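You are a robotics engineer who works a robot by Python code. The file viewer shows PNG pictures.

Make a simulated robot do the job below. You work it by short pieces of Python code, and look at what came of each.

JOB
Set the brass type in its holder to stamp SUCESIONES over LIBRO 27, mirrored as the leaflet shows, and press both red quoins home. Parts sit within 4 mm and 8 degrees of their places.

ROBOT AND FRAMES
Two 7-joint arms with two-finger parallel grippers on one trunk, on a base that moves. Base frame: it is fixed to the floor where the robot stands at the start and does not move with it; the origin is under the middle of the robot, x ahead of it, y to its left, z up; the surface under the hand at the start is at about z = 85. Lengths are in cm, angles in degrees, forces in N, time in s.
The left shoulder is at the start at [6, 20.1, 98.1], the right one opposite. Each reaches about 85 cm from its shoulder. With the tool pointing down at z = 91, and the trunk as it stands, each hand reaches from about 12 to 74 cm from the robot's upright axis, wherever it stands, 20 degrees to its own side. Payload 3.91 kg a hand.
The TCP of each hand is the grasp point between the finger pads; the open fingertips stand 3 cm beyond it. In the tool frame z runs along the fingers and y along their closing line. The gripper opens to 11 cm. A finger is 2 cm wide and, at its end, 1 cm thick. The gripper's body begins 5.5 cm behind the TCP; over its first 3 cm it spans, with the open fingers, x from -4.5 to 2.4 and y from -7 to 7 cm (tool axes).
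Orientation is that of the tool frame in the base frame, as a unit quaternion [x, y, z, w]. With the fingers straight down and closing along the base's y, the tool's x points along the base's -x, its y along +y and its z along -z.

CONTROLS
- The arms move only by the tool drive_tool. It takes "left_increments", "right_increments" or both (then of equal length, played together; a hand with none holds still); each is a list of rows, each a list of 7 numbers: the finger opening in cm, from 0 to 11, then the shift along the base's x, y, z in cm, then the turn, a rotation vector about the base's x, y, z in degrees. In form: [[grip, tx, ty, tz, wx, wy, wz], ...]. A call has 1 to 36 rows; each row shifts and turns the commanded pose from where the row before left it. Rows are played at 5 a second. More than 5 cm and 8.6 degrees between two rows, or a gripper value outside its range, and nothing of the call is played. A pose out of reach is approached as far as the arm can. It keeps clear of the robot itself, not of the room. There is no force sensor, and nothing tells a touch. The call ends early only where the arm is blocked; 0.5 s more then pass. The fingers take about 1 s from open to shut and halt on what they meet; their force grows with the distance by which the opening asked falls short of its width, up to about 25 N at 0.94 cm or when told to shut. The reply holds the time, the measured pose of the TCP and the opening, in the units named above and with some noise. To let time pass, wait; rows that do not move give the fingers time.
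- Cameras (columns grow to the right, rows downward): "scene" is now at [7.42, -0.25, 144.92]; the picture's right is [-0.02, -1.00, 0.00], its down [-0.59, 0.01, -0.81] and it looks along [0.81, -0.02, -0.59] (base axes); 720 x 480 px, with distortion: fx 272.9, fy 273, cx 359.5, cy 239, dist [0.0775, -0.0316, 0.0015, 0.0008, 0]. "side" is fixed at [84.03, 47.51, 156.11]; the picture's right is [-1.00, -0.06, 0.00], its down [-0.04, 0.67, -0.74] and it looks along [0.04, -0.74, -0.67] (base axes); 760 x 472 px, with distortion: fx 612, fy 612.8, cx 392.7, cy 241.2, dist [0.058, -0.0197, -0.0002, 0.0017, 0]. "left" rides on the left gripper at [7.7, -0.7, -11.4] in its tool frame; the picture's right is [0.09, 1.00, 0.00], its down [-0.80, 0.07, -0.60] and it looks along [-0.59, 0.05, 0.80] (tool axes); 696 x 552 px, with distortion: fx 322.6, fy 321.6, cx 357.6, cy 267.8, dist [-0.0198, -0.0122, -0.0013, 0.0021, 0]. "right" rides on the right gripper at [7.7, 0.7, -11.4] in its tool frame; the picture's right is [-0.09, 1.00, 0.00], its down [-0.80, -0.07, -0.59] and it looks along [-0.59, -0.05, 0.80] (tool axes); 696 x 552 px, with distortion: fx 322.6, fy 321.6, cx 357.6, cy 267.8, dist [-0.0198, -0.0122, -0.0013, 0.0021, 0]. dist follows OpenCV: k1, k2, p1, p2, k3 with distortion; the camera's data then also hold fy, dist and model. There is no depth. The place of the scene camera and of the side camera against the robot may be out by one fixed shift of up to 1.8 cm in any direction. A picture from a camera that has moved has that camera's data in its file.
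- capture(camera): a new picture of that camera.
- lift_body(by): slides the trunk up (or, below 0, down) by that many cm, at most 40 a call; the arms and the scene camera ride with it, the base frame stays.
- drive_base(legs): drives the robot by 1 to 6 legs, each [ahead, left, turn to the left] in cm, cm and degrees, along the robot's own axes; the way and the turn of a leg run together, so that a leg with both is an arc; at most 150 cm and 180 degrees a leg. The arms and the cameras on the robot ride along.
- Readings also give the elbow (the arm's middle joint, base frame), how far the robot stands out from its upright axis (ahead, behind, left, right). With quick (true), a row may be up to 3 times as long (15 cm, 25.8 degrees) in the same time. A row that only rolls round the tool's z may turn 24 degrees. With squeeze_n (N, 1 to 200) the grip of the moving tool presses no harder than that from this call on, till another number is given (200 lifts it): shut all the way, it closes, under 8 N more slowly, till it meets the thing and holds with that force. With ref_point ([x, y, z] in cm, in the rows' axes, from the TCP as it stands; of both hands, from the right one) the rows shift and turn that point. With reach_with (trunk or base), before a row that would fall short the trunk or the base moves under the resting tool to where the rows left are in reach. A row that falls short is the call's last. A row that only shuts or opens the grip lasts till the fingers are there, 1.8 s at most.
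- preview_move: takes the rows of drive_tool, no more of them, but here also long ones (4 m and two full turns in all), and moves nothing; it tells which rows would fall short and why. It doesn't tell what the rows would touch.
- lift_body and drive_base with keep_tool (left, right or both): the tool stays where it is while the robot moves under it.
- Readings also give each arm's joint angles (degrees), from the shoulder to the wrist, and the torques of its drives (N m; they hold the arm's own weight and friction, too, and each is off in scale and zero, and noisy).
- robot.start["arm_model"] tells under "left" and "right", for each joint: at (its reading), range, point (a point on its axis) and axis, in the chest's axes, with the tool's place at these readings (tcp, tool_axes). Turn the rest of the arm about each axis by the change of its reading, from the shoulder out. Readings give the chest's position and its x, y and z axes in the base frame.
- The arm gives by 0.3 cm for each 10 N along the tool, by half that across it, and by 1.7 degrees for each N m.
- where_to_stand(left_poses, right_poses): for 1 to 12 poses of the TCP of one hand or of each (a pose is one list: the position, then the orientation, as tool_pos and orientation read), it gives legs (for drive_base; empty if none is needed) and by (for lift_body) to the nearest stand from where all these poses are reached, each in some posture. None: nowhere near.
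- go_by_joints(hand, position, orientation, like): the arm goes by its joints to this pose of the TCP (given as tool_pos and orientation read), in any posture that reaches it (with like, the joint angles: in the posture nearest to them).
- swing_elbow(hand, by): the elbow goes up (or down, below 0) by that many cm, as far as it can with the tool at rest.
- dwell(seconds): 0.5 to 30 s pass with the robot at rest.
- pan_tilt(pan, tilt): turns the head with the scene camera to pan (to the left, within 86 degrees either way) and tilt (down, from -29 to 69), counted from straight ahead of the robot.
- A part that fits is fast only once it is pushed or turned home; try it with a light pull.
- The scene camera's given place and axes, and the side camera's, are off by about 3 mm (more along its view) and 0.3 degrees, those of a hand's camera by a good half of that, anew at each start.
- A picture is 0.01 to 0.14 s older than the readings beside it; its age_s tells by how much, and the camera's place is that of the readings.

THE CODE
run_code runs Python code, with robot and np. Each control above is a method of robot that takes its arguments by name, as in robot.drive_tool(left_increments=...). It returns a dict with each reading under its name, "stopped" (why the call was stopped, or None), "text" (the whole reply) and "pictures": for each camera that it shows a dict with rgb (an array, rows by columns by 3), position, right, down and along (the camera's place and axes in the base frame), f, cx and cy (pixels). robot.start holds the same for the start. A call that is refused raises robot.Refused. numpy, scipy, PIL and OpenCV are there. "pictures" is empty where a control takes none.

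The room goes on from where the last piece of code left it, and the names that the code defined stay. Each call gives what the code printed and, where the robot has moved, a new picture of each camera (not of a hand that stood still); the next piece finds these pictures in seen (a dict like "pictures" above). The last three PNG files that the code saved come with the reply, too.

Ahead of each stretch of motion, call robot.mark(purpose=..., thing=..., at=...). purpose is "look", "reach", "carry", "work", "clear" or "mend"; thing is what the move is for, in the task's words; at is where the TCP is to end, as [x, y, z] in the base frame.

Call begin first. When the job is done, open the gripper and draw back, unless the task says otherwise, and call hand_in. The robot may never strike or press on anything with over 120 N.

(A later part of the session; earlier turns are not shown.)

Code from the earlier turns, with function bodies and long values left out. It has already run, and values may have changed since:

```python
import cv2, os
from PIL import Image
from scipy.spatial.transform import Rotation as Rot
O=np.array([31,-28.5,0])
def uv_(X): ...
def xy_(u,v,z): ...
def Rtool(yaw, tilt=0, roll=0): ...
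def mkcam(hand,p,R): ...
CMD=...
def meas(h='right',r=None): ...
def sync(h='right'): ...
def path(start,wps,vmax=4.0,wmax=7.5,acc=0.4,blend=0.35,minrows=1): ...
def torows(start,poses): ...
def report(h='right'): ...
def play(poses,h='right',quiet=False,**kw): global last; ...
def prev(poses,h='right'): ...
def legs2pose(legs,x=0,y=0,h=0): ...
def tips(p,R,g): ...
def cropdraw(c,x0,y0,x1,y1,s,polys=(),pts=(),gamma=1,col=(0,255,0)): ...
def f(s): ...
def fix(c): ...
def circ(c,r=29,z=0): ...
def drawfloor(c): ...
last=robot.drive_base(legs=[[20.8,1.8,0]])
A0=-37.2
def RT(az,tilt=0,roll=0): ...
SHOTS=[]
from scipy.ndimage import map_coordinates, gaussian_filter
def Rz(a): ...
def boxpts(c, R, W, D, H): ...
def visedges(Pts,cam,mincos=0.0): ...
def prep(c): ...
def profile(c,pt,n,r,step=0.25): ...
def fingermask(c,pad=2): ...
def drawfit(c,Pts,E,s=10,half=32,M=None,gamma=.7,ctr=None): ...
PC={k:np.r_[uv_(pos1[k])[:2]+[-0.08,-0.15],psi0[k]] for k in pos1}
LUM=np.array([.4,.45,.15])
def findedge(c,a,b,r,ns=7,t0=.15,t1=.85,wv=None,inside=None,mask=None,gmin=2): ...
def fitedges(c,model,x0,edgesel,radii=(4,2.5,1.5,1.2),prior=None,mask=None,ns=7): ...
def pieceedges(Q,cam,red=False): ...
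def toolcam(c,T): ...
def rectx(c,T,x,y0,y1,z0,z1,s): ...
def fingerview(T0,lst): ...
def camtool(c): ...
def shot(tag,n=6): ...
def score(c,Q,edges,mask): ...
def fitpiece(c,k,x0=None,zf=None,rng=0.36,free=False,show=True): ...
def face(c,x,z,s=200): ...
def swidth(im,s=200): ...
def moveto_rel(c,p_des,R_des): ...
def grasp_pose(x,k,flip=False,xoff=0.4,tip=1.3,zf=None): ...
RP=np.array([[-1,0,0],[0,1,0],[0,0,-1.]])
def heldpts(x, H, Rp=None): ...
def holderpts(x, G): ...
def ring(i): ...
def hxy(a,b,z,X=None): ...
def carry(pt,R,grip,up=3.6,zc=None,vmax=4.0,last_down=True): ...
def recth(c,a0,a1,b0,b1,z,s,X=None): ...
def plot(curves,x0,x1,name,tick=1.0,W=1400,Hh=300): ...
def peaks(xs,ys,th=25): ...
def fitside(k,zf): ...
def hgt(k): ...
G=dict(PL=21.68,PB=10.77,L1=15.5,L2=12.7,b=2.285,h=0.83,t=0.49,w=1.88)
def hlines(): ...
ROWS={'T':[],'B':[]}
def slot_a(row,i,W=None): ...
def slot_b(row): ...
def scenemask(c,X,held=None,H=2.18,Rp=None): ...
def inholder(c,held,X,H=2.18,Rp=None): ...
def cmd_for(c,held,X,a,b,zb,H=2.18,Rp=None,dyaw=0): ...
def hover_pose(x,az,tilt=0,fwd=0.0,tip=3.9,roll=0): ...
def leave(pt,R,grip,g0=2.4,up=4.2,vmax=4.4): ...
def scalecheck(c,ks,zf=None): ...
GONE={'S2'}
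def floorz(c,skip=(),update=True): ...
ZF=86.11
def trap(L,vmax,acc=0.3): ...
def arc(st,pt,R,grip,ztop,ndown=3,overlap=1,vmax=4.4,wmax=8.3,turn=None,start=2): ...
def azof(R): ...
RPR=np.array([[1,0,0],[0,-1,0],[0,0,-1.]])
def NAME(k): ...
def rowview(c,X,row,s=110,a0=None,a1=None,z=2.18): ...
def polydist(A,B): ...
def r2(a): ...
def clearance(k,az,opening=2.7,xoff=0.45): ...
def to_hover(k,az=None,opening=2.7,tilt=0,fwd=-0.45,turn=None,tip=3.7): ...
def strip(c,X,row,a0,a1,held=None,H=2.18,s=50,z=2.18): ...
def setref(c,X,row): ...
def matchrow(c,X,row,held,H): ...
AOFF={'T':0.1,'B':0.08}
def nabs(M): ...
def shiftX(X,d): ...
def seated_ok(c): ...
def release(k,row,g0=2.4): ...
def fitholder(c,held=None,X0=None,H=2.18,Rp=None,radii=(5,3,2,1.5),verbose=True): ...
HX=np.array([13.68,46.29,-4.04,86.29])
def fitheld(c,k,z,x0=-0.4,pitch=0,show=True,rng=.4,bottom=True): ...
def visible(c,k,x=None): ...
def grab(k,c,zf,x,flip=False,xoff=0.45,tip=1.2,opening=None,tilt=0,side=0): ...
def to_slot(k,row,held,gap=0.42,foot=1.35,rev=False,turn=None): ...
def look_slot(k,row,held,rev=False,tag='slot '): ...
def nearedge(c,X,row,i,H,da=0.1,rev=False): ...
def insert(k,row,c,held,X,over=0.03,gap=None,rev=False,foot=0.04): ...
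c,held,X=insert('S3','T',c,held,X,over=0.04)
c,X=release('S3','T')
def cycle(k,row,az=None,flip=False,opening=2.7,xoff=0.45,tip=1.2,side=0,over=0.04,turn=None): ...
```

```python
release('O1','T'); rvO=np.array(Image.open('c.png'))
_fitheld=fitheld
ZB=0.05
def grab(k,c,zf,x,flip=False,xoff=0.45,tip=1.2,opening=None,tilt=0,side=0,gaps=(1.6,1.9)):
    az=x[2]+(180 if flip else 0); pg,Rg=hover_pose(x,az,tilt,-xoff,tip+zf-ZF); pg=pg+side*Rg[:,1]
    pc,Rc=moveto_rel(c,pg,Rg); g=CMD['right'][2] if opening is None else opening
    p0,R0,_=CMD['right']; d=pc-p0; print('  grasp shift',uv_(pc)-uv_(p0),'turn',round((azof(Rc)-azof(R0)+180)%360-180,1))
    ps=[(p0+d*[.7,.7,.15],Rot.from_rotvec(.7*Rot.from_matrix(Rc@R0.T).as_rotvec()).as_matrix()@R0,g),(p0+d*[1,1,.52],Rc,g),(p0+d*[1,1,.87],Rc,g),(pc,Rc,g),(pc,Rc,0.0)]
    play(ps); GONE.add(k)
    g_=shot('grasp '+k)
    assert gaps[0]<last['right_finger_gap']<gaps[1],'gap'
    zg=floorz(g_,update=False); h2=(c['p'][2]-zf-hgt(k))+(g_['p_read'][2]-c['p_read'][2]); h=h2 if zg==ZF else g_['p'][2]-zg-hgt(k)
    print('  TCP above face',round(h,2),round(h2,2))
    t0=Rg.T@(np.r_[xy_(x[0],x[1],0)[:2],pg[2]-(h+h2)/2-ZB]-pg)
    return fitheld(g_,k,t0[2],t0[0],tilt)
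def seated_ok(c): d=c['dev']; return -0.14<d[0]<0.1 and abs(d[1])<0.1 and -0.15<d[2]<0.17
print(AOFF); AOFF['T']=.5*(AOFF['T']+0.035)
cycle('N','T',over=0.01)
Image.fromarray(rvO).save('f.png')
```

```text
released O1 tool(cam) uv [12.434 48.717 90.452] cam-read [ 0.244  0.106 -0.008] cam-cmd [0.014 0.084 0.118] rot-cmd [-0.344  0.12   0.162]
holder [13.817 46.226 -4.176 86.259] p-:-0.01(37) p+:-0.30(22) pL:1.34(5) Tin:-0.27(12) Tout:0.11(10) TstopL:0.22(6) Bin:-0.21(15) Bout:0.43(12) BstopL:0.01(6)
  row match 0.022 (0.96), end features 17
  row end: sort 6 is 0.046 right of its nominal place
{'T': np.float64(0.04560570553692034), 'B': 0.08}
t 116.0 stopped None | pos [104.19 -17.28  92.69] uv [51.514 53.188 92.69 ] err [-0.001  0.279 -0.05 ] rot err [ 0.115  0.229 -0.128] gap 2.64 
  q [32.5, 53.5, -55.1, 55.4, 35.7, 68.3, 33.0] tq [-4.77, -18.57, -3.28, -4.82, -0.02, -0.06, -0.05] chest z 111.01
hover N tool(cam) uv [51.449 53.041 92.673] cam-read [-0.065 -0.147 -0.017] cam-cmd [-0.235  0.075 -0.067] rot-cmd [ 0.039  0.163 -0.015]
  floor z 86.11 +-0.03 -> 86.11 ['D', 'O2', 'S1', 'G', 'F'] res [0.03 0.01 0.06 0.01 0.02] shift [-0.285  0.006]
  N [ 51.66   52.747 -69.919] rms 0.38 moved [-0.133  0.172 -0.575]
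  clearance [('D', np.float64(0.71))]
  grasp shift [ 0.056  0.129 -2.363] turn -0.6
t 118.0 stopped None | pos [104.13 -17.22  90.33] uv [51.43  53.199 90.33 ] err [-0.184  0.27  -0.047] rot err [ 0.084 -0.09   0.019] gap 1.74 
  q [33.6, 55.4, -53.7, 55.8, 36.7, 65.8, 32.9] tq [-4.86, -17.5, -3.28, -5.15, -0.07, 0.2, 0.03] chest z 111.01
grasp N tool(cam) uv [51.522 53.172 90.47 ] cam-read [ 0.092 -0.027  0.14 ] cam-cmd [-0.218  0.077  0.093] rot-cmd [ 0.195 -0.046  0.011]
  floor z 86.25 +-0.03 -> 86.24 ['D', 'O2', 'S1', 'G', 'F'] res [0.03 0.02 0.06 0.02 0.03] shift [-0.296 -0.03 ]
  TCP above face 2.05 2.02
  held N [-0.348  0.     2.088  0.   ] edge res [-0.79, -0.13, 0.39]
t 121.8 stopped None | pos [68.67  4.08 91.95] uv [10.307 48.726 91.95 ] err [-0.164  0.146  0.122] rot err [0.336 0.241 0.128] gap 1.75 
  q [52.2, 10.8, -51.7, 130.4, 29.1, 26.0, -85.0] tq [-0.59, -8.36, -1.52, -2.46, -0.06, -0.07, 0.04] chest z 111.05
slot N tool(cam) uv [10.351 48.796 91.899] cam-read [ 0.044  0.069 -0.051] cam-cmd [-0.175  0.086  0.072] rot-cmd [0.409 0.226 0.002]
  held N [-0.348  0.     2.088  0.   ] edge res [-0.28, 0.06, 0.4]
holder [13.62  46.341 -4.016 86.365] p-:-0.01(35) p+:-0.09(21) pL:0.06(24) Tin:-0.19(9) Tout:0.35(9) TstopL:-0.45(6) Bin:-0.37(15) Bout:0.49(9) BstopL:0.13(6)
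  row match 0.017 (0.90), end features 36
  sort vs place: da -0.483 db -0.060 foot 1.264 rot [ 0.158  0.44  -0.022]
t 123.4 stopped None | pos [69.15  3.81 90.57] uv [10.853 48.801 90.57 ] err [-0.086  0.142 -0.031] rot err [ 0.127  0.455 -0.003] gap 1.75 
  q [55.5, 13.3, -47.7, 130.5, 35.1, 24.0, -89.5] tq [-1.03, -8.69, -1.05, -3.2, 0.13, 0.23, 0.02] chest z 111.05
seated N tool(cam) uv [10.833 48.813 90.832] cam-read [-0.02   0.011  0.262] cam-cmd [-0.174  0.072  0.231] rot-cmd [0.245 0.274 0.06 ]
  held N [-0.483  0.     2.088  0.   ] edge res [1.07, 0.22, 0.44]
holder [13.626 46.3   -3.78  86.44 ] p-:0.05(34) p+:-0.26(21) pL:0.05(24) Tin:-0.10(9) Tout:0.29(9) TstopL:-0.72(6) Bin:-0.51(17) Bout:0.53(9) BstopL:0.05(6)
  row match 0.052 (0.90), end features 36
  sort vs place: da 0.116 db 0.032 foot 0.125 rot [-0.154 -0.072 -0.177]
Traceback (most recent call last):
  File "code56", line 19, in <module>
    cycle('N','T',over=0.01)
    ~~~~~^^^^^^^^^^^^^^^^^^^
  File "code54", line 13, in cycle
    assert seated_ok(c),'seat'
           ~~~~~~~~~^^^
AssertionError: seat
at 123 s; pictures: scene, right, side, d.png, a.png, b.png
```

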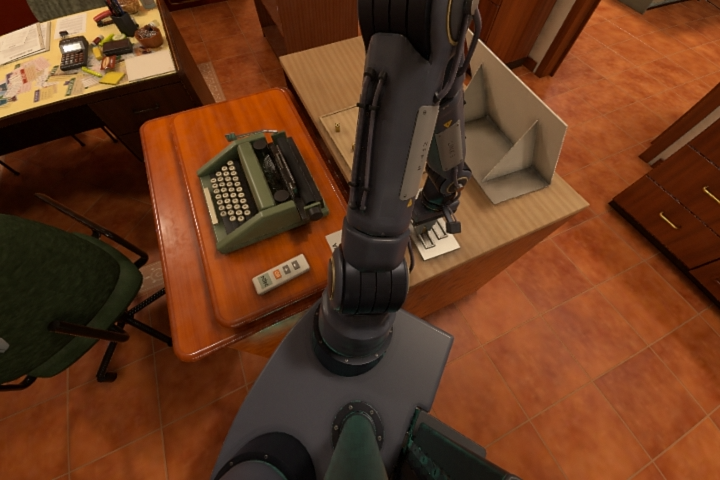

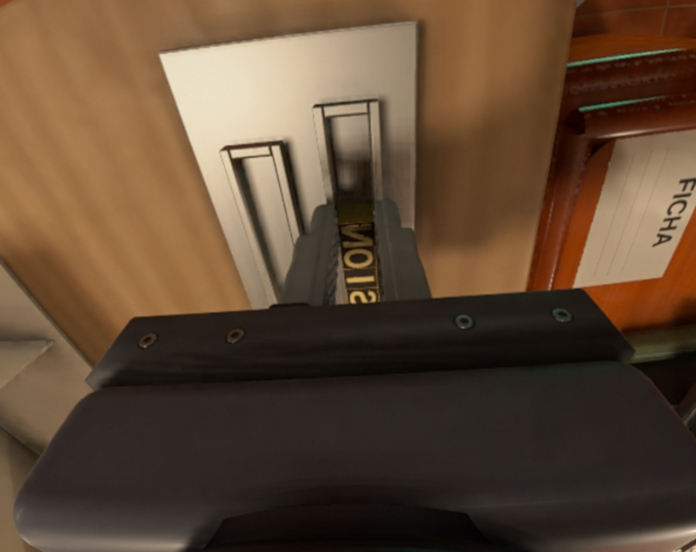

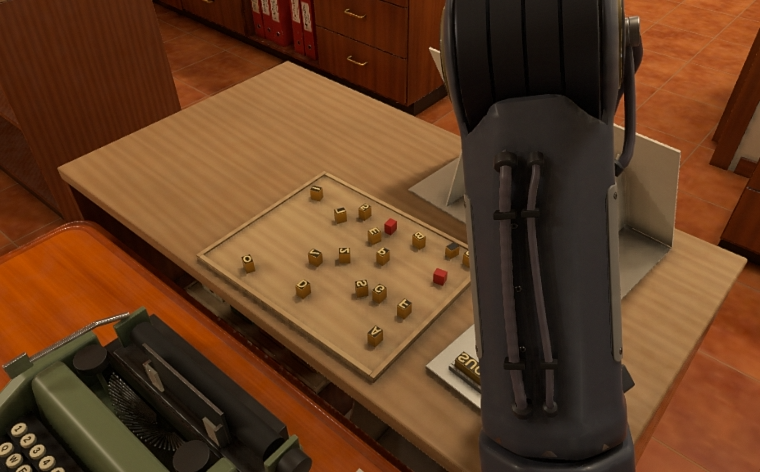

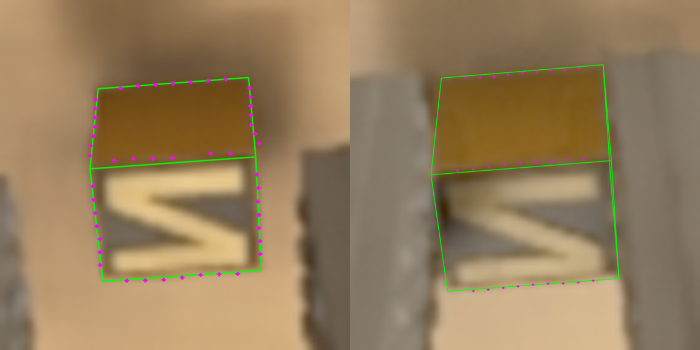

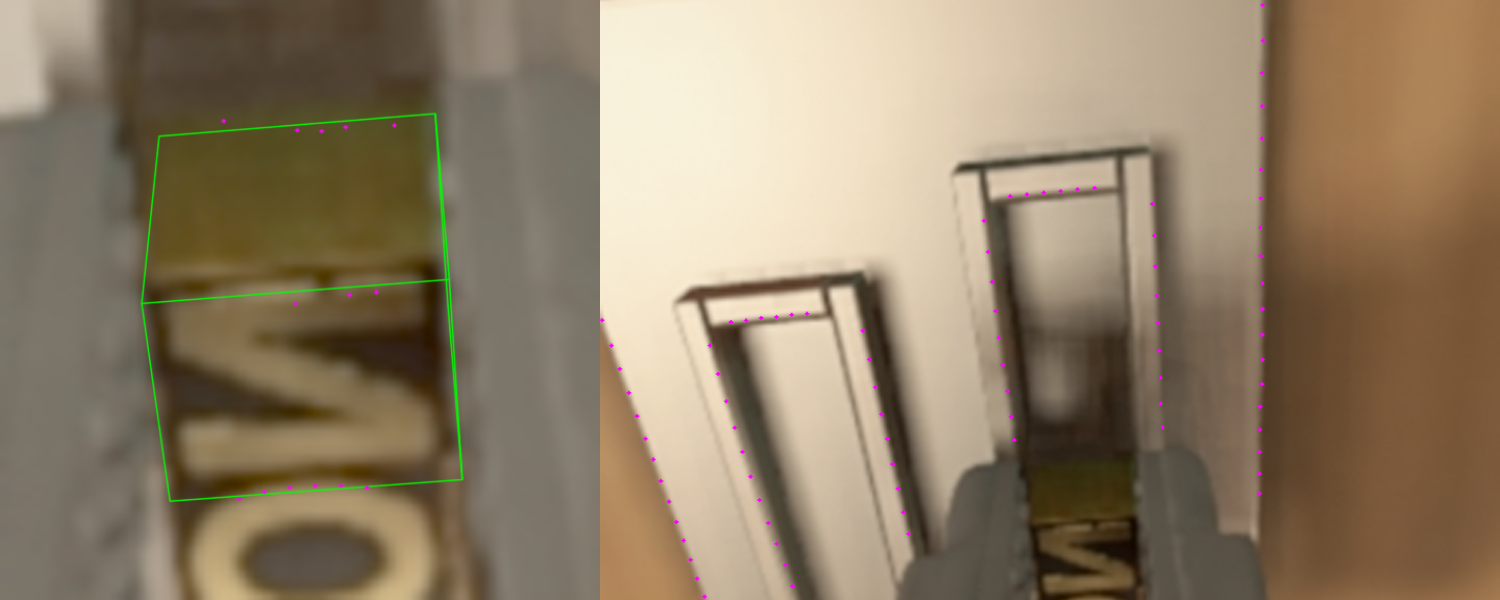

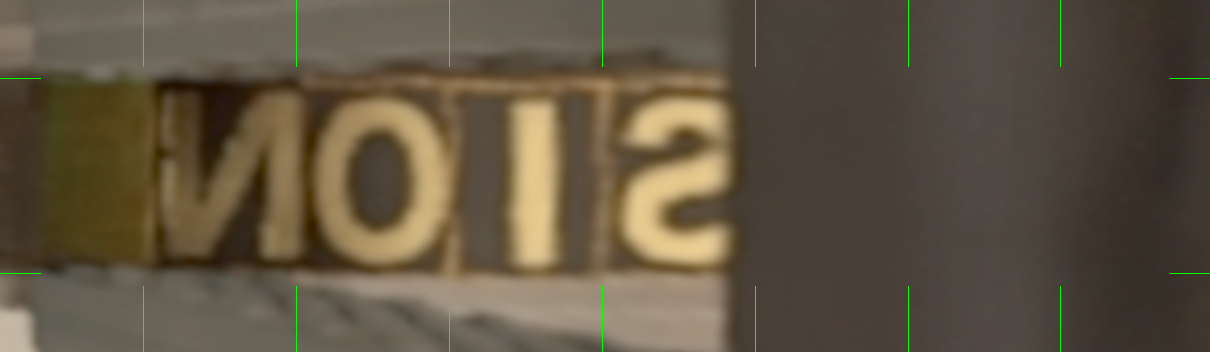

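```python
def look_slot(k,row,held,rev=False,tag='slot '):
    H=hgt(k); c=shot(tag+k); i=len(ROWS[row])
    h2,im=fitheld(c,k,held[2],held[0],held[3],rng=.03,bottom=not rev)
    if np.abs(h2-held).max()>0.06: print('  !! in-hand fit differs by',h2-held); h2=held
    X,M=fitholder(c,h2,H=H)
    if i>0:
        d,q=matchrow(c,X,row,h2,H); print('  row match %.3f (%.2f), end features %d'%(d,q,nabs(M))); assert q>0.7 and abs(d)<0.45; X=shiftX(X,d+(0.07 if rev else 0))
    pos,rot=inholder(c,h2,X,H,RPR if rev else RP); c['dev']=np.array([pos[0]-slot_a(row,i)-AOFF[row],pos[1]-slot_b(row),pos[2]-H]); c['rot']=rot; c['X']=X
    print('  sort vs place: da %.3f db %.3f foot %.3f'%tuple(c['dev']),'rot',rot)
    Image.fromarray(np.hstack([cv2.resize(im,(600,600)),drawfit(c,holderpts(X,G),[],s=3,half=150,ctr=(345,150),gamma=.8,M=M)[150:750]])).save('a.png')
    return c,h2,X
release('N','T')
AOFF['T']=.5*(AOFF['T']+0.03)
cycle('E1','T',over=0.01,opening=2.55)
```

```text
released N tool(cam) uv [10.997 48.922 90.844] cam-read [0.04  0.042 0.054] cam-cmd [-0.011  0.181  0.243] rot-cmd [-0.156  0.032  0.037]
holder [13.686 46.396 -3.854 86.409] p-:0.00(35) p+:-0.23(22) pL:-0.01(23) Tin:-0.20(9) Tout:0.27(9) TstopL:-0.51(6) Bin:-0.31(15) Bout:0.57(8) BstopL:0.23(6)
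  row match 0.043 (0.89), end features 35
  row end: sort 7 is 0.036 right of its nominal place
t 127.5 stopped None | pos [ 90.55 -27.51  92.61] uv [46.835 36.792 92.61 ] err [ 0.006  0.157 -0.13 ] rot err [ 0.154  0.05  -0.152] gap 2.47 
  q [57.6, 54.6, -46.7, 39.6, 35.0, 75.2, -31.2] tq [-3.43, -20.79, -2.42, -5.2, 0.06, -0.04, -0.06] chest z 110.92
hover E1 tool(cam) uv [46.86  36.812 92.805] cam-read [0.025 0.019 0.195] cam-cmd [-0.065  0.148  0.065] rot-cmd [ 0.202  0.025 -0.068]
  floor z 86.12 +-0.02 -> 86.12 ['P', 'B', '2', 'sp', '7', 'D', 'O2'] res [0.05 0.05 0.02 0.04 0.05 0.03 0.08] shift [-0.292 -0.057]
  E1 [ 47.216  36.631 -16.253] rms 0.24 moved [-0.09   0.065  0.294]
  clearance [('Q2', np.float64(0.45))]
  grasp shift [-0.076 -0.055 -2.486] turn 0.4
t 129.6 stopped None | pos [ 90.33 -27.71  90.22] uv [46.78 36.5  90.22] err [-0.12  -0.045 -0.034] rot err [-0.054  0.283 -0.104] gap 1.72 
  q [57.9, 56.5, -45.9, 40.4, 35.1, 72.1, -31.9] tq [-2.56, -20.6, -2.78, -5.44, -0.01, 0.02, -0.04] chest z 110.92
grasp E1 tool(cam) uv [46.851 36.685 90.235] cam-read [0.07  0.184 0.015] cam-cmd [ 0.002  0.076 -0.019] rot-cmd [-0.058  0.246 -0.043]
  floor z 86.09 +-0.04 -> 86.10 ['P', 'B', '2', '7'] res [0.05 0.02 0.02 0.01] shift [-0.238 -0.034]
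  TCP above face 1.96 2.12
  held E1 [-0.535  0.     2.087  0.   ] edge res [0.04, -0.1, -0.26]
t 133.2 stopped None | pos [67.5   5.34 91.88] uv [ 8.614 49.022 91.88 ] err [-0.143  0.362  0.053] rot err [ 0.188  0.174 -0.087] gap 1.72 
  q [53.7, 10.5, -53.5, 132.4, 33.2, 25.3, -92.0] tq [-0.27, -7.4, -1.81, -2.85, -0.09, 0.09, 0.02] chest z 111.03
slot E1 tool(cam) uv [ 8.653 49.01  91.852] cam-read [ 0.039 -0.013 -0.028] cam-cmd [-0.293  0.189  0.024] rot-cmd [ 0.137  0.052 -0.083]
  held E1 [-0.537  0.     2.087  0.   ] edge res [0.08, 0.02, -0.0]
holder [13.642 46.341 -3.897 86.411] p-:-0.08(31) p+:-0.04(17) pL:0.08(24) Tin:-0.14(5) Tout:0.50(5) TstopL:-0.38(6) Bin:-0.62(12) Bout:0.47(5) BstopL:0.06(6)
  row match 0.006 (0.96), end features 36
  sort vs place: da -0.601 db 0.039 foot 1.172 rot [ 0.069  0.13  -0.226]
t 134.7 stopped None | pos [67.96  4.81 90.88] uv [ 9.301 48.878 90.88 ] err [-0.114  0.259  0.186] rot err [ 0.325  0.227 -0.312] gap 1.72 
  q [55.9, 13.3, -50.2, 131.7, 37.7, 24.5, -94.6] tq [0.03, -8.19, -0.93, -3.02, 0.18, -0.01, -0.06] chest z 111.03
seated E1 tool(cam) uv [ 9.457 48.864 90.859] cam-read [ 0.156 -0.014 -0.021] cam-cmd [-0.091  0.123  0.165] rot-cmd [ 0.316  0.092 -0.314]
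  held E1 [-0.539  0.     2.087  0.   ] edge res [0.17, 0.11, -0.08]
holder [13.706 46.288 -3.855 86.35 ] p-:-0.05(31) p+:-0.08(18) pL:0.04(23) Tin:-0.19(5) Tout:0.48(5) TstopL:-0.81(6) Bin:-0.50(14) Bout:0.59(5) BstopL:0.02(6)
  row match 0.033 (0.95), end features 35
  sort vs place: da 0.119 db 0.001 foot 0.240 rot [ 0.109  0.147 -0.274]
Traceback (most recent call last):
  File "code57", line 15, in <module>
    cycle('E1','T',over=0.01,opening=2.55)
    ~~~~~^^^^^^^^^^^^^^^^^^^^^^^^^^^^^^^^^
  File "code54", line 13, in cycle
    assert seated_ok(c),'seat'
           ~~~~~~~~~^^^
AssertionError: seat
at 135 s; pictures: scene, right, side, d.png, a.png, b.png
```

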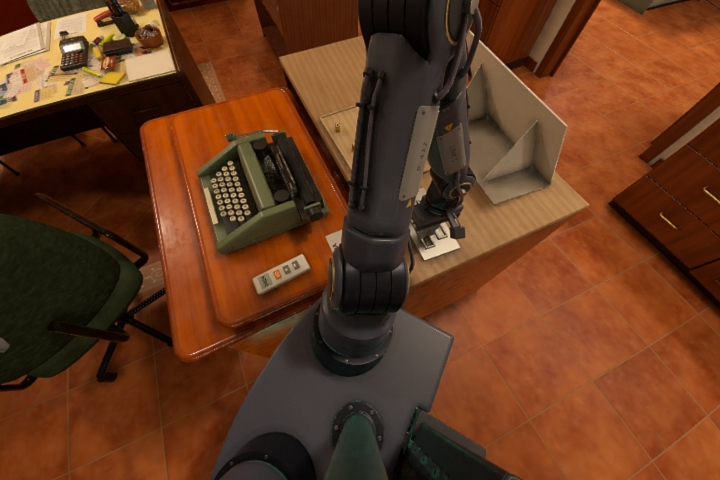

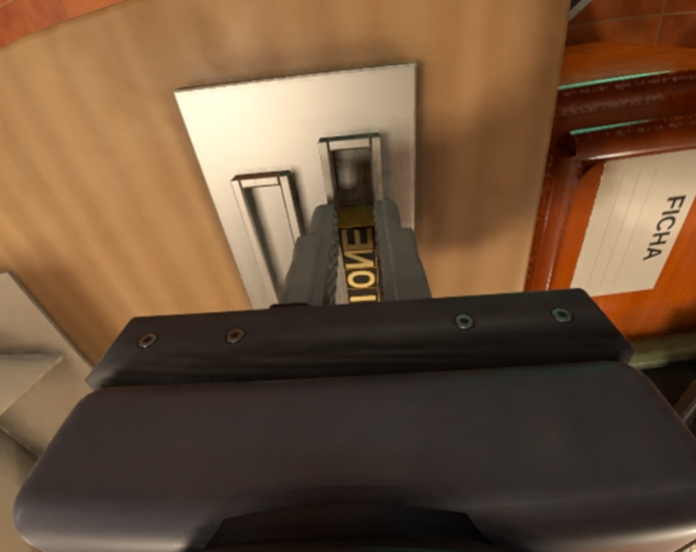

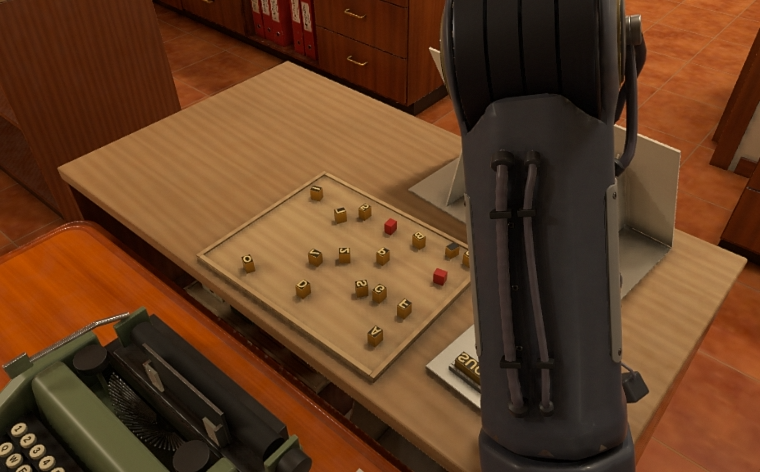

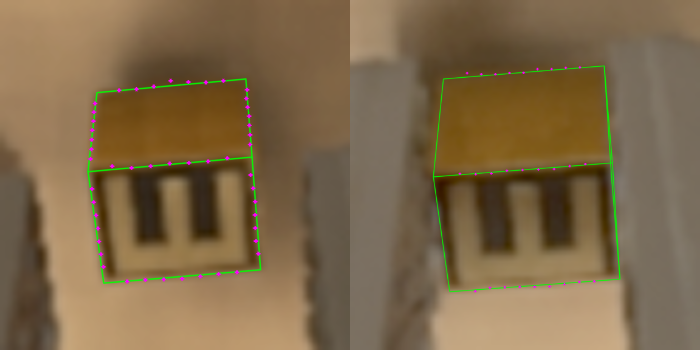

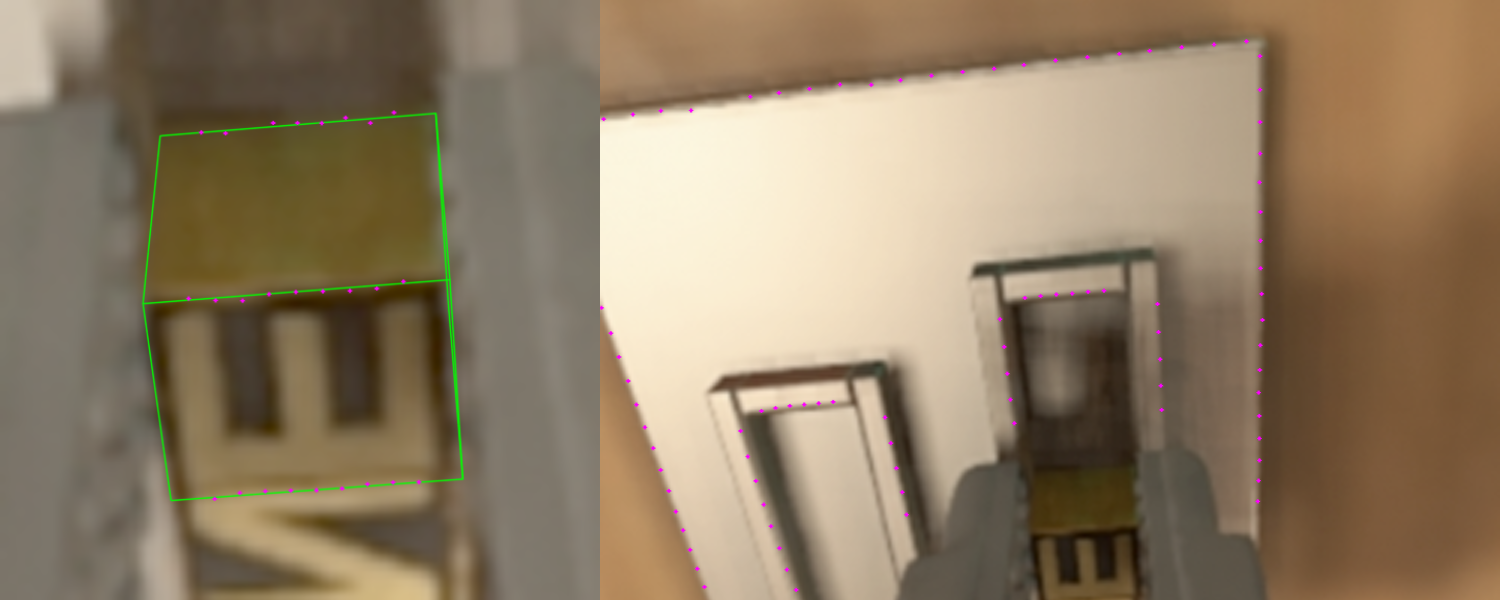

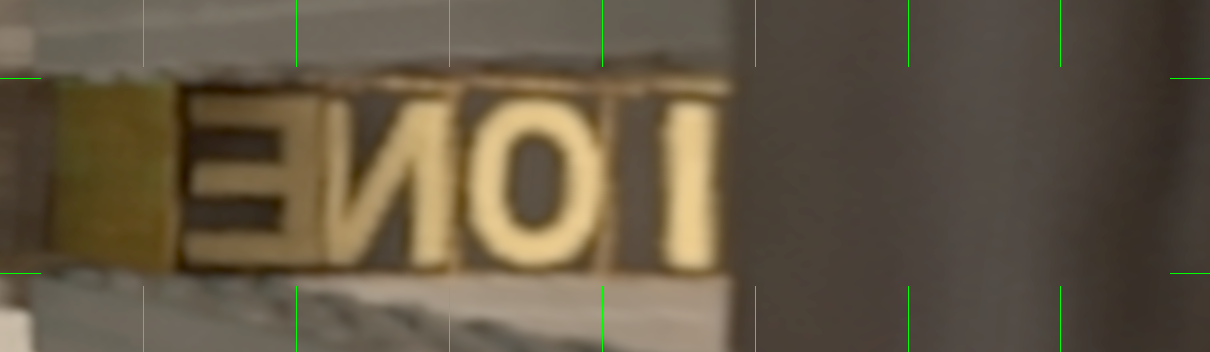

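```python
p0,R0,_=CMD['right']; ea=Rz(HX[2]+A0)[:,0]
play([(p0-0.03*ea-[0,0,.2],R0,0.0),(p0-0.03*ea-[0,0,.33],R0,0.0)])
c,held,X=look_slot('E1','T',held,tag='seated ')
Image.fromarray(rowview(c,X,'T')).save('b.png')
```

```text
t 135.5 stopped None | pos [67.92  4.75 90.4 ] uv [ 9.305 48.806 90.4  ] err [-0.132  0.18   0.036] rot err [ 0.285  0.119 -0.312] gap 1.72 
  q [57.4, 14.1, -48.8, 131.7, 39.5, 24.1, -96.4] tq [-0.66, -8.82, -1.72, -2.22, -0.05, -0.06, 0.03] chest z 111.03
seated E1 tool(cam) uv [ 9.25  48.862 90.395] cam-read [-0.054  0.055 -0.005] cam-cmd [-0.268  0.119  0.031] rot-cmd [ 0.317  0.134 -0.287]
  held E1 [-0.543  0.     2.087  0.   ] edge res [0.08, None, -0.48]
holder [13.514 46.301 -3.712 86.265] p-:-0.13(30) p+:-0.09(17) pL:0.04(24) Tin:-0.08(5) Tout:0.40(5) TstopL:-0.69(6) Bin:-0.69(14) Bout:0.63(5) BstopL:0.21(6)
  row match 0.031 (0.95), end features 36
  sort vs place: da 0.117 db -0.006 foot -0.139 rot [ 0.082  0.18  -0.389]
at 136 s; pictures: scene, right, side, a.png, b.png
```

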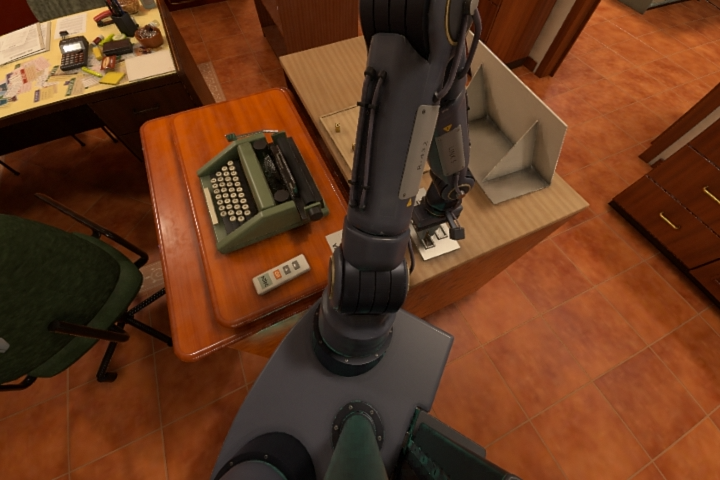

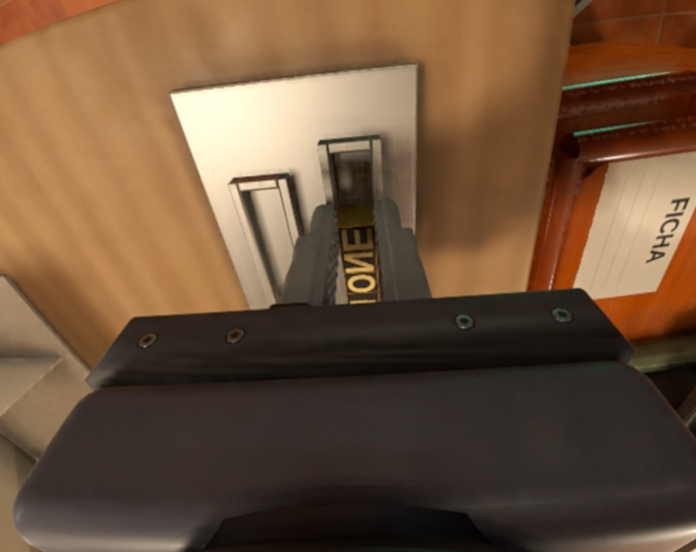

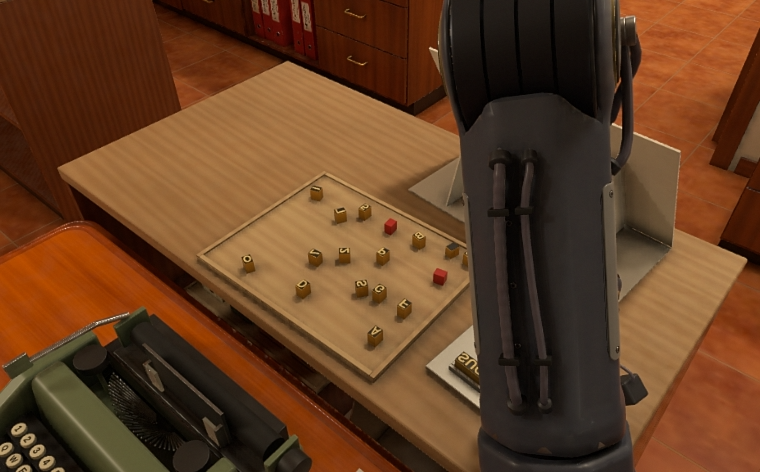

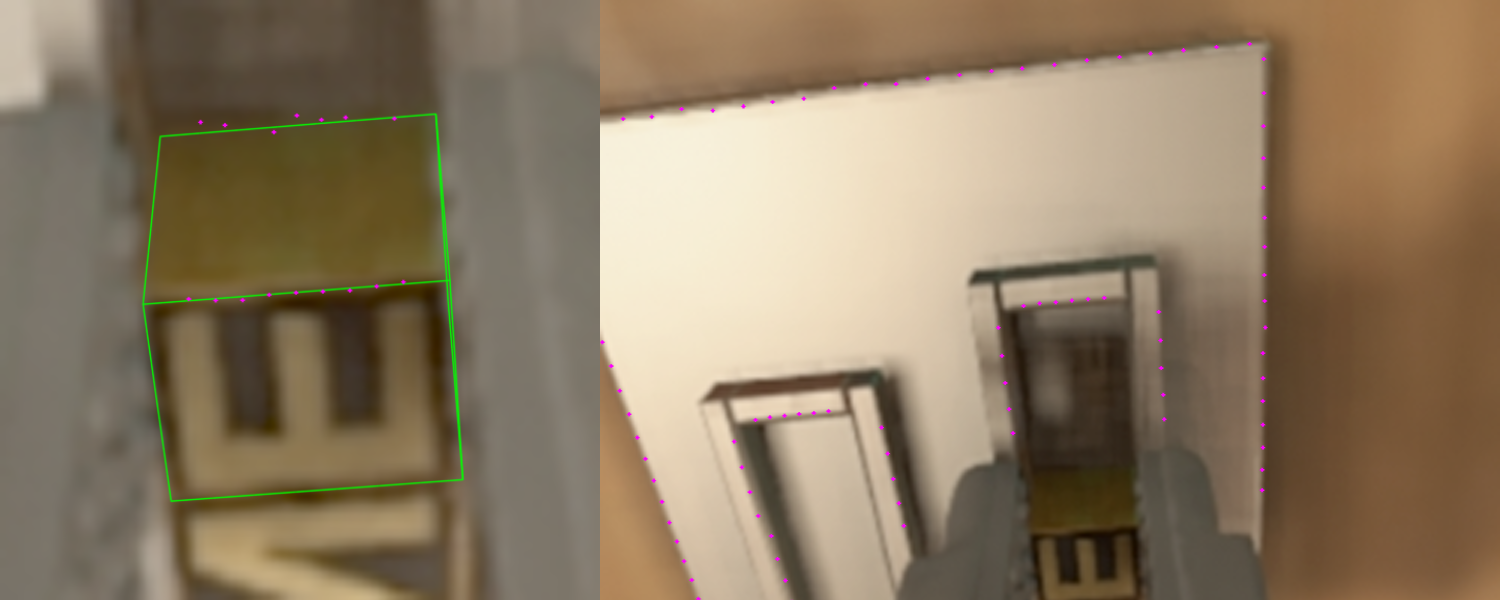

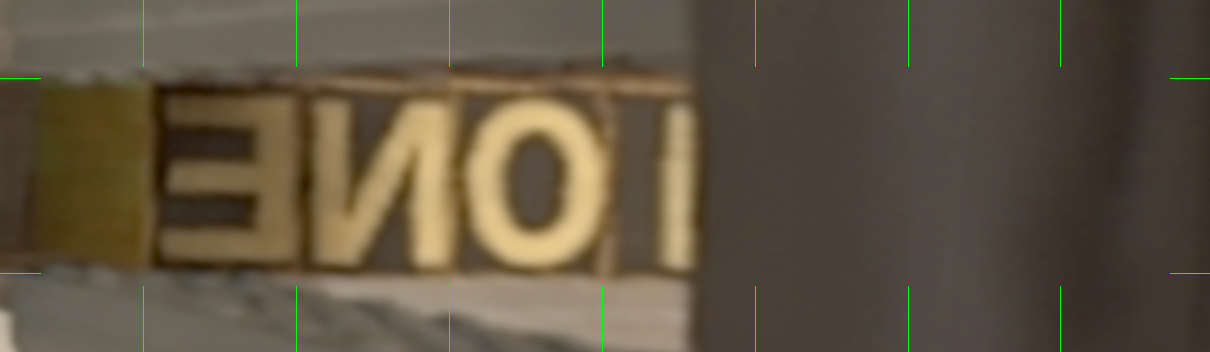

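```python
release('E1','T'); rv=np.array(Image.open('c.png'))
print(PC['S1'],PC['G'],[(xo,clearance('S1',PC['S1'][2],2.45,xo)) for xo in (.3,0,-.3,-.45,-.55)])
c,zf,x,rms=to_hover('S1',opening=2.5,fwd=0.45)
xg,rg,img=fitpiece(c,'G',zf=zf); print('G',xg,rg); PC['G']=xg
print([(xo,clearance('S1',x[2],2.45,xo)) for xo in (.3,0,-.3,-.45,-.55)])
f_=face(c,x,zf+2.22); print(swidth(f_))
Image.fromarray(np.hstack([cv2.resize(f_,(286,350)),np.array(Image.open('b.png')),img])).save('a.png')
```

```text
released E1 tool(cam) uv [ 9.327 48.897 90.444] cam-read [-0.008  0.08   0.064] cam-cmd [-0.192  0.154  0.081] rot-cmd [ 0.159  0.201 -0.03 ]
holder [13.541 46.318 -3.778 86.355] p-:-0.04(30) p+:-0.05(17) pL:0.04(24) Tin:-0.20(5) Tout:0.37(3) TstopL:-0.77(6) Bin:-0.50(12) Bout:0.54(5) BstopL:0.22(6)
  row match 0.016 (0.94), end features 36
  row end: sort 8 is 0.027 right of its nominal place
[ 40.77   46.864 -35.526] [38.016 45.884  1.33 ] [(0.3, [('G', -1)]), (0, [('G', -1)]), (-0.3, [('G', np.float64(0.12))]), (-0.45, [('G', np.float64(0.24))]), (-0.55, [('G', np.float64(0.32))])]
t 139.9 stopped None | pos [ 92.05 -16.09  92.72] uv [41.125 46.796 92.72 ] err [ 0.087  0.215 -0.02 ] rot err [ 0.296  0.209 -0.028] gap 2.44 
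  q [34.4, 43.0, -55.9, 76.9, 35.0, 58.2, -17.0] tq [-3.8, -15.87, -3.35, -4.46, 0.01, -0.06, -0.07] chest z 111.01
hover S1 tool(cam) uv [41.076 46.954 92.62 ] cam-read [-0.049  0.158 -0.1  ] cam-cmd [-0.11   0.382 -0.12 ] rot-cmd [0.245 0.267 0.113]
  floor z 86.15 +-0.03 -> 86.15 ['F', 'G', 'D', 'Q1', 'sp', 'R'] res [0.07 0.04 0.04 0.12 0.03 0.05] shift [-0.395  0.086]
  S1 [ 40.611  46.984 -36.304] rms 0.38 moved [-0.159  0.121 -0.778]
G [37.878 46.028  0.462] 0.2744342783976191
[(0.3, [('G', -1)]), (0, [('G', -1)]), (-0.3, [('G', np.float64(0.09))]), (-0.45, [('G', np.float64(0.21))]), (-0.55, [('G', np.float64(0.29))])]
('top', np.float64(1.105), 'bottom', np.float64(1.115))
at 140 s; pictures: scene, right, side, c.png, b.png, a.png
```

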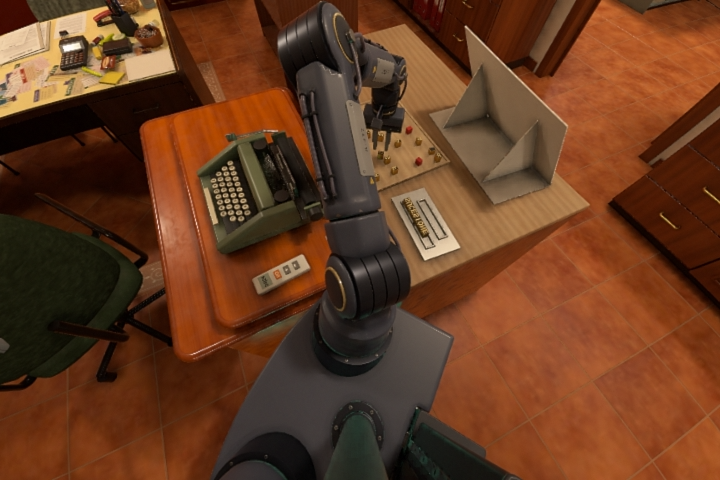

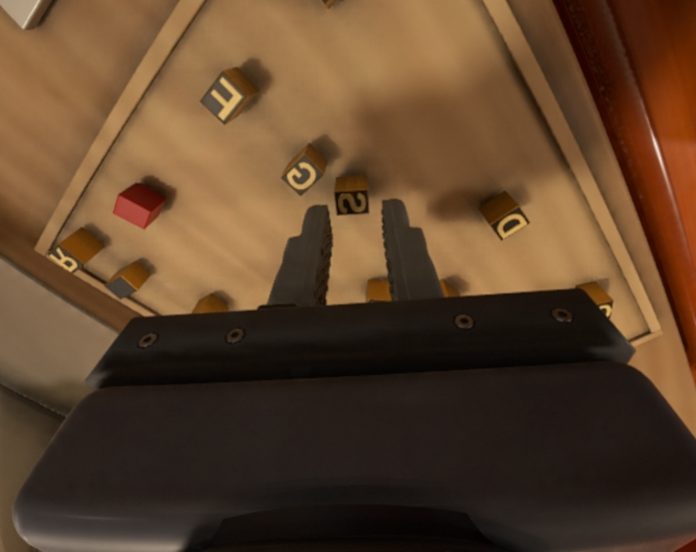

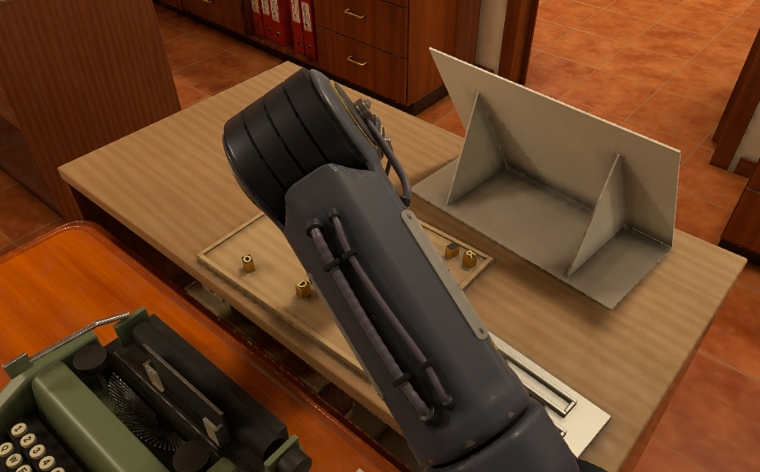

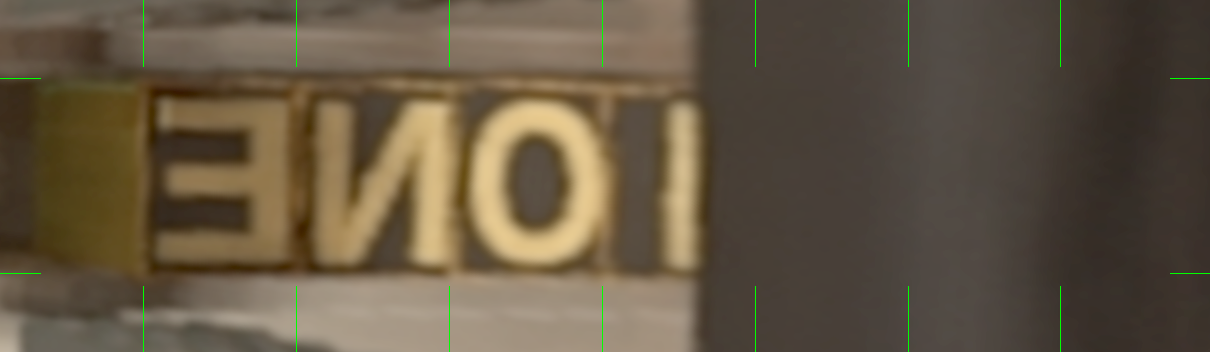

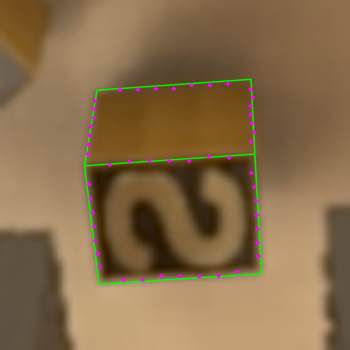

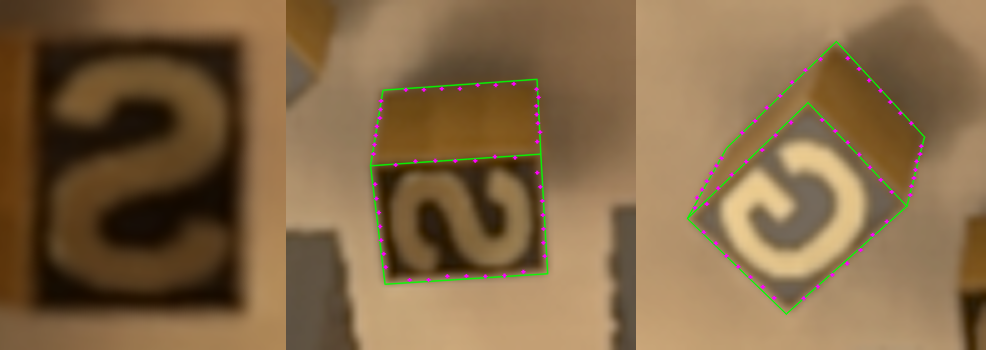

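```python
def norm(im):
    g=np.log(im.astype(np.float32)@LUM.astype(np.float32)+8); g=g-gaussian_filter(g,50); return g
cS=[s_ for s_ in SHOTS if s_['tag']=='hover S3'][0]; T3=norm(face(cS,PC['S3'],86.19+2.24))[70:370,65:295].astype(np.float32)
tiles=[]
for s_ in SHOTS:
    if s_['tag'] in('survey','hover C','grasp C','hover S3','hover N','grasp N','hover S1','set U'):
        try:
            xx,rr,_=fitpiece(s_,'S1',show=False,rng=.48); im=face(s_,xx,ZF+2.24); g=norm(im).astype(np.float32)
            sc2=[]
            for gg in (g,g[::-1,::-1].copy()):
                sc2.append(max(cv2.matchTemplate(cv2.warpAffine(gg,cv2.getRotationMatrix2D((180,220),a,s),(360,440),borderMode=cv2.BORDER_REPLICATE),T3,cv2.TM_CCOEFF_NORMED).max() for a in (-3,-1.5,0,1.5,3) for s in (.97,1,1.03)))
            print(s_['tag'],'as is %.3f turned %.3f'%tuple(sc2),swidth(im)); tiles.append(cv2.resize((255*(im/im.max())**.8).astype(np.uint8),None,fx=.5,fy=.5))
        except Exception as e: print(s_['tag'],e)
Image.fromarray(np.hstack(tiles)).save('a.png')
```

```text
survey as is 0.956 turned 0.919 ('top', np.float64(1.055), 'bottom', np.float64(1.14))
set U as is 0.954 turned 0.892 ('top', np.float64(1.15), 'bottom', np.float64(1.25))
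hover C as is 0.978 turned 0.925 ('top', np.float64(1.07), 'bottom', np.float64(1.17))
grasp C as is 0.971 turned 0.915 ('top', np.float64(1.08), 'bottom', np.float64(1.16))
hover S3 as is 0.975 turned 0.936 ('top', np.float64(1.045), 'bottom', np.float64(1.16))
hover N as is 0.962 turned 0.926 ('top', np.float64(1.055), 'bottom', np.float64(1.135))
grasp N as is 0.960 turned 0.925 ('top', np.float64(1.045), 'bottom', np.float64(1.13))
hover S1 as is 0.962 turned 0.919 ('top', np.float64(1.11), 'bottom', np.float64(1.11))
at 140 s; pictures: a.png
```

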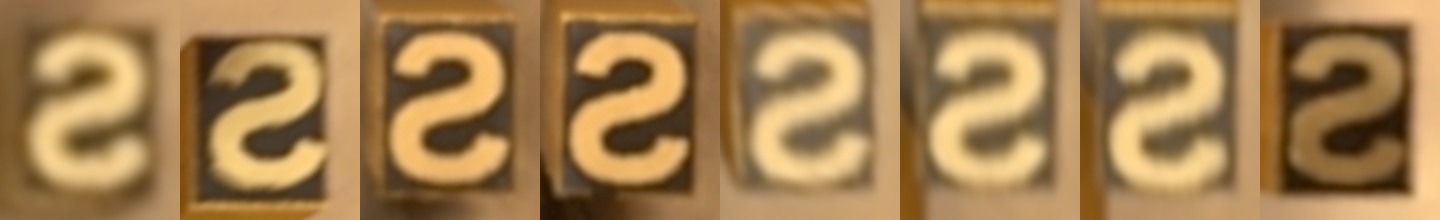

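```python
ZB=0.0
held,im=grab('S1',c,zf,x,xoff=-0.5,side=0.04); Image.fromarray(im).save('c.png')
ov=1.0+held[0]-0.695; print('fingers stand out by',ov)
OFFH=xy_(-0.15,0.12,0.05)-O
c,held,X=to_slot('S1','T',held,gap=ov+0.35)
Image.fromarray(rowview(c,X,'T')).save('b.png')
```

```text
grasp shift [-0.039 -0.233 -2.273] turn -0.9
t 142.0 stopped None | pos [ 91.7  -16.3   90.38] uv [40.973 46.417 90.38 ] err [-0.091  0.167 -0.087] rot err [ 0.112  0.08  -0.123] gap 1.74 
  q [36.6, 44.8, -54.0, 77.3, 36.9, 55.3, -17.8] tq [-3.47, -15.7, -3.31, -4.34, -0.01, 0.19, -0.01] chest z 111.01
grasp S1 tool(cam) uv [41.06  46.515 90.372] cam-read [ 0.087  0.098 -0.008] cam-cmd [-0.087  0.176 -0.095] rot-cmd [ 0.08  -0.087  0.004]
  drop Q1 0.13
  floor z 86.08 +-0.03 -> 86.08 ['F', 'G', 'D', 'R'] res [0.03 0.01 0.02 0.02] shift [-0.244  0.074]
  TCP above face 2.11 1.95
  held S1 [0.591 0.    2.03  0.   ] edge res [0.2, 0.72, 0.28]
fingers stand out by 0.8958477782943807
t 145.3 stopped None | pos [66.77  5.77 92.  ] uv [ 7.772 48.924 92.   ] err [-0.092  0.127  0.2  ] rot err [ 0.04   0.107 -0.234] gap 1.74 
  q [51.8, 10.6, -57.3, 133.1, 35.4, 25.7, -95.5] tq [-0.12, -7.99, -1.64, -2.42, 0.0, -0.06, -0.04] chest z 110.98
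slot S1 tool(cam) uv [ 7.849 48.879 91.907] cam-read [ 0.077 -0.044 -0.093] cam-cmd [-0.074  0.001  0.107] rot-cmd [ 0.059  0.184 -0.215]
  held S1 [0.57 0.   2.03 0.  ] edge res [0.06, 0.9, 0.45]
holder [13.59  46.167 -3.957 86.354] p-:-0.14(29) p+:0.02(16) pL:0.04(24) Tin:-0.18(2) Tout:0.52(3) TstopL:-0.29(5) Bin:-0.66(10) Bout:0.46(3) BstopL:-0.01(6)
  row match -0.002 (0.97), end features 35
  sort vs place: da -1.061 db 0.025 foot 1.345 rot [-0.077  0.177 -0.298]
at 145 s; pictures: scene, right, side, c.png, a.png, b.png
```

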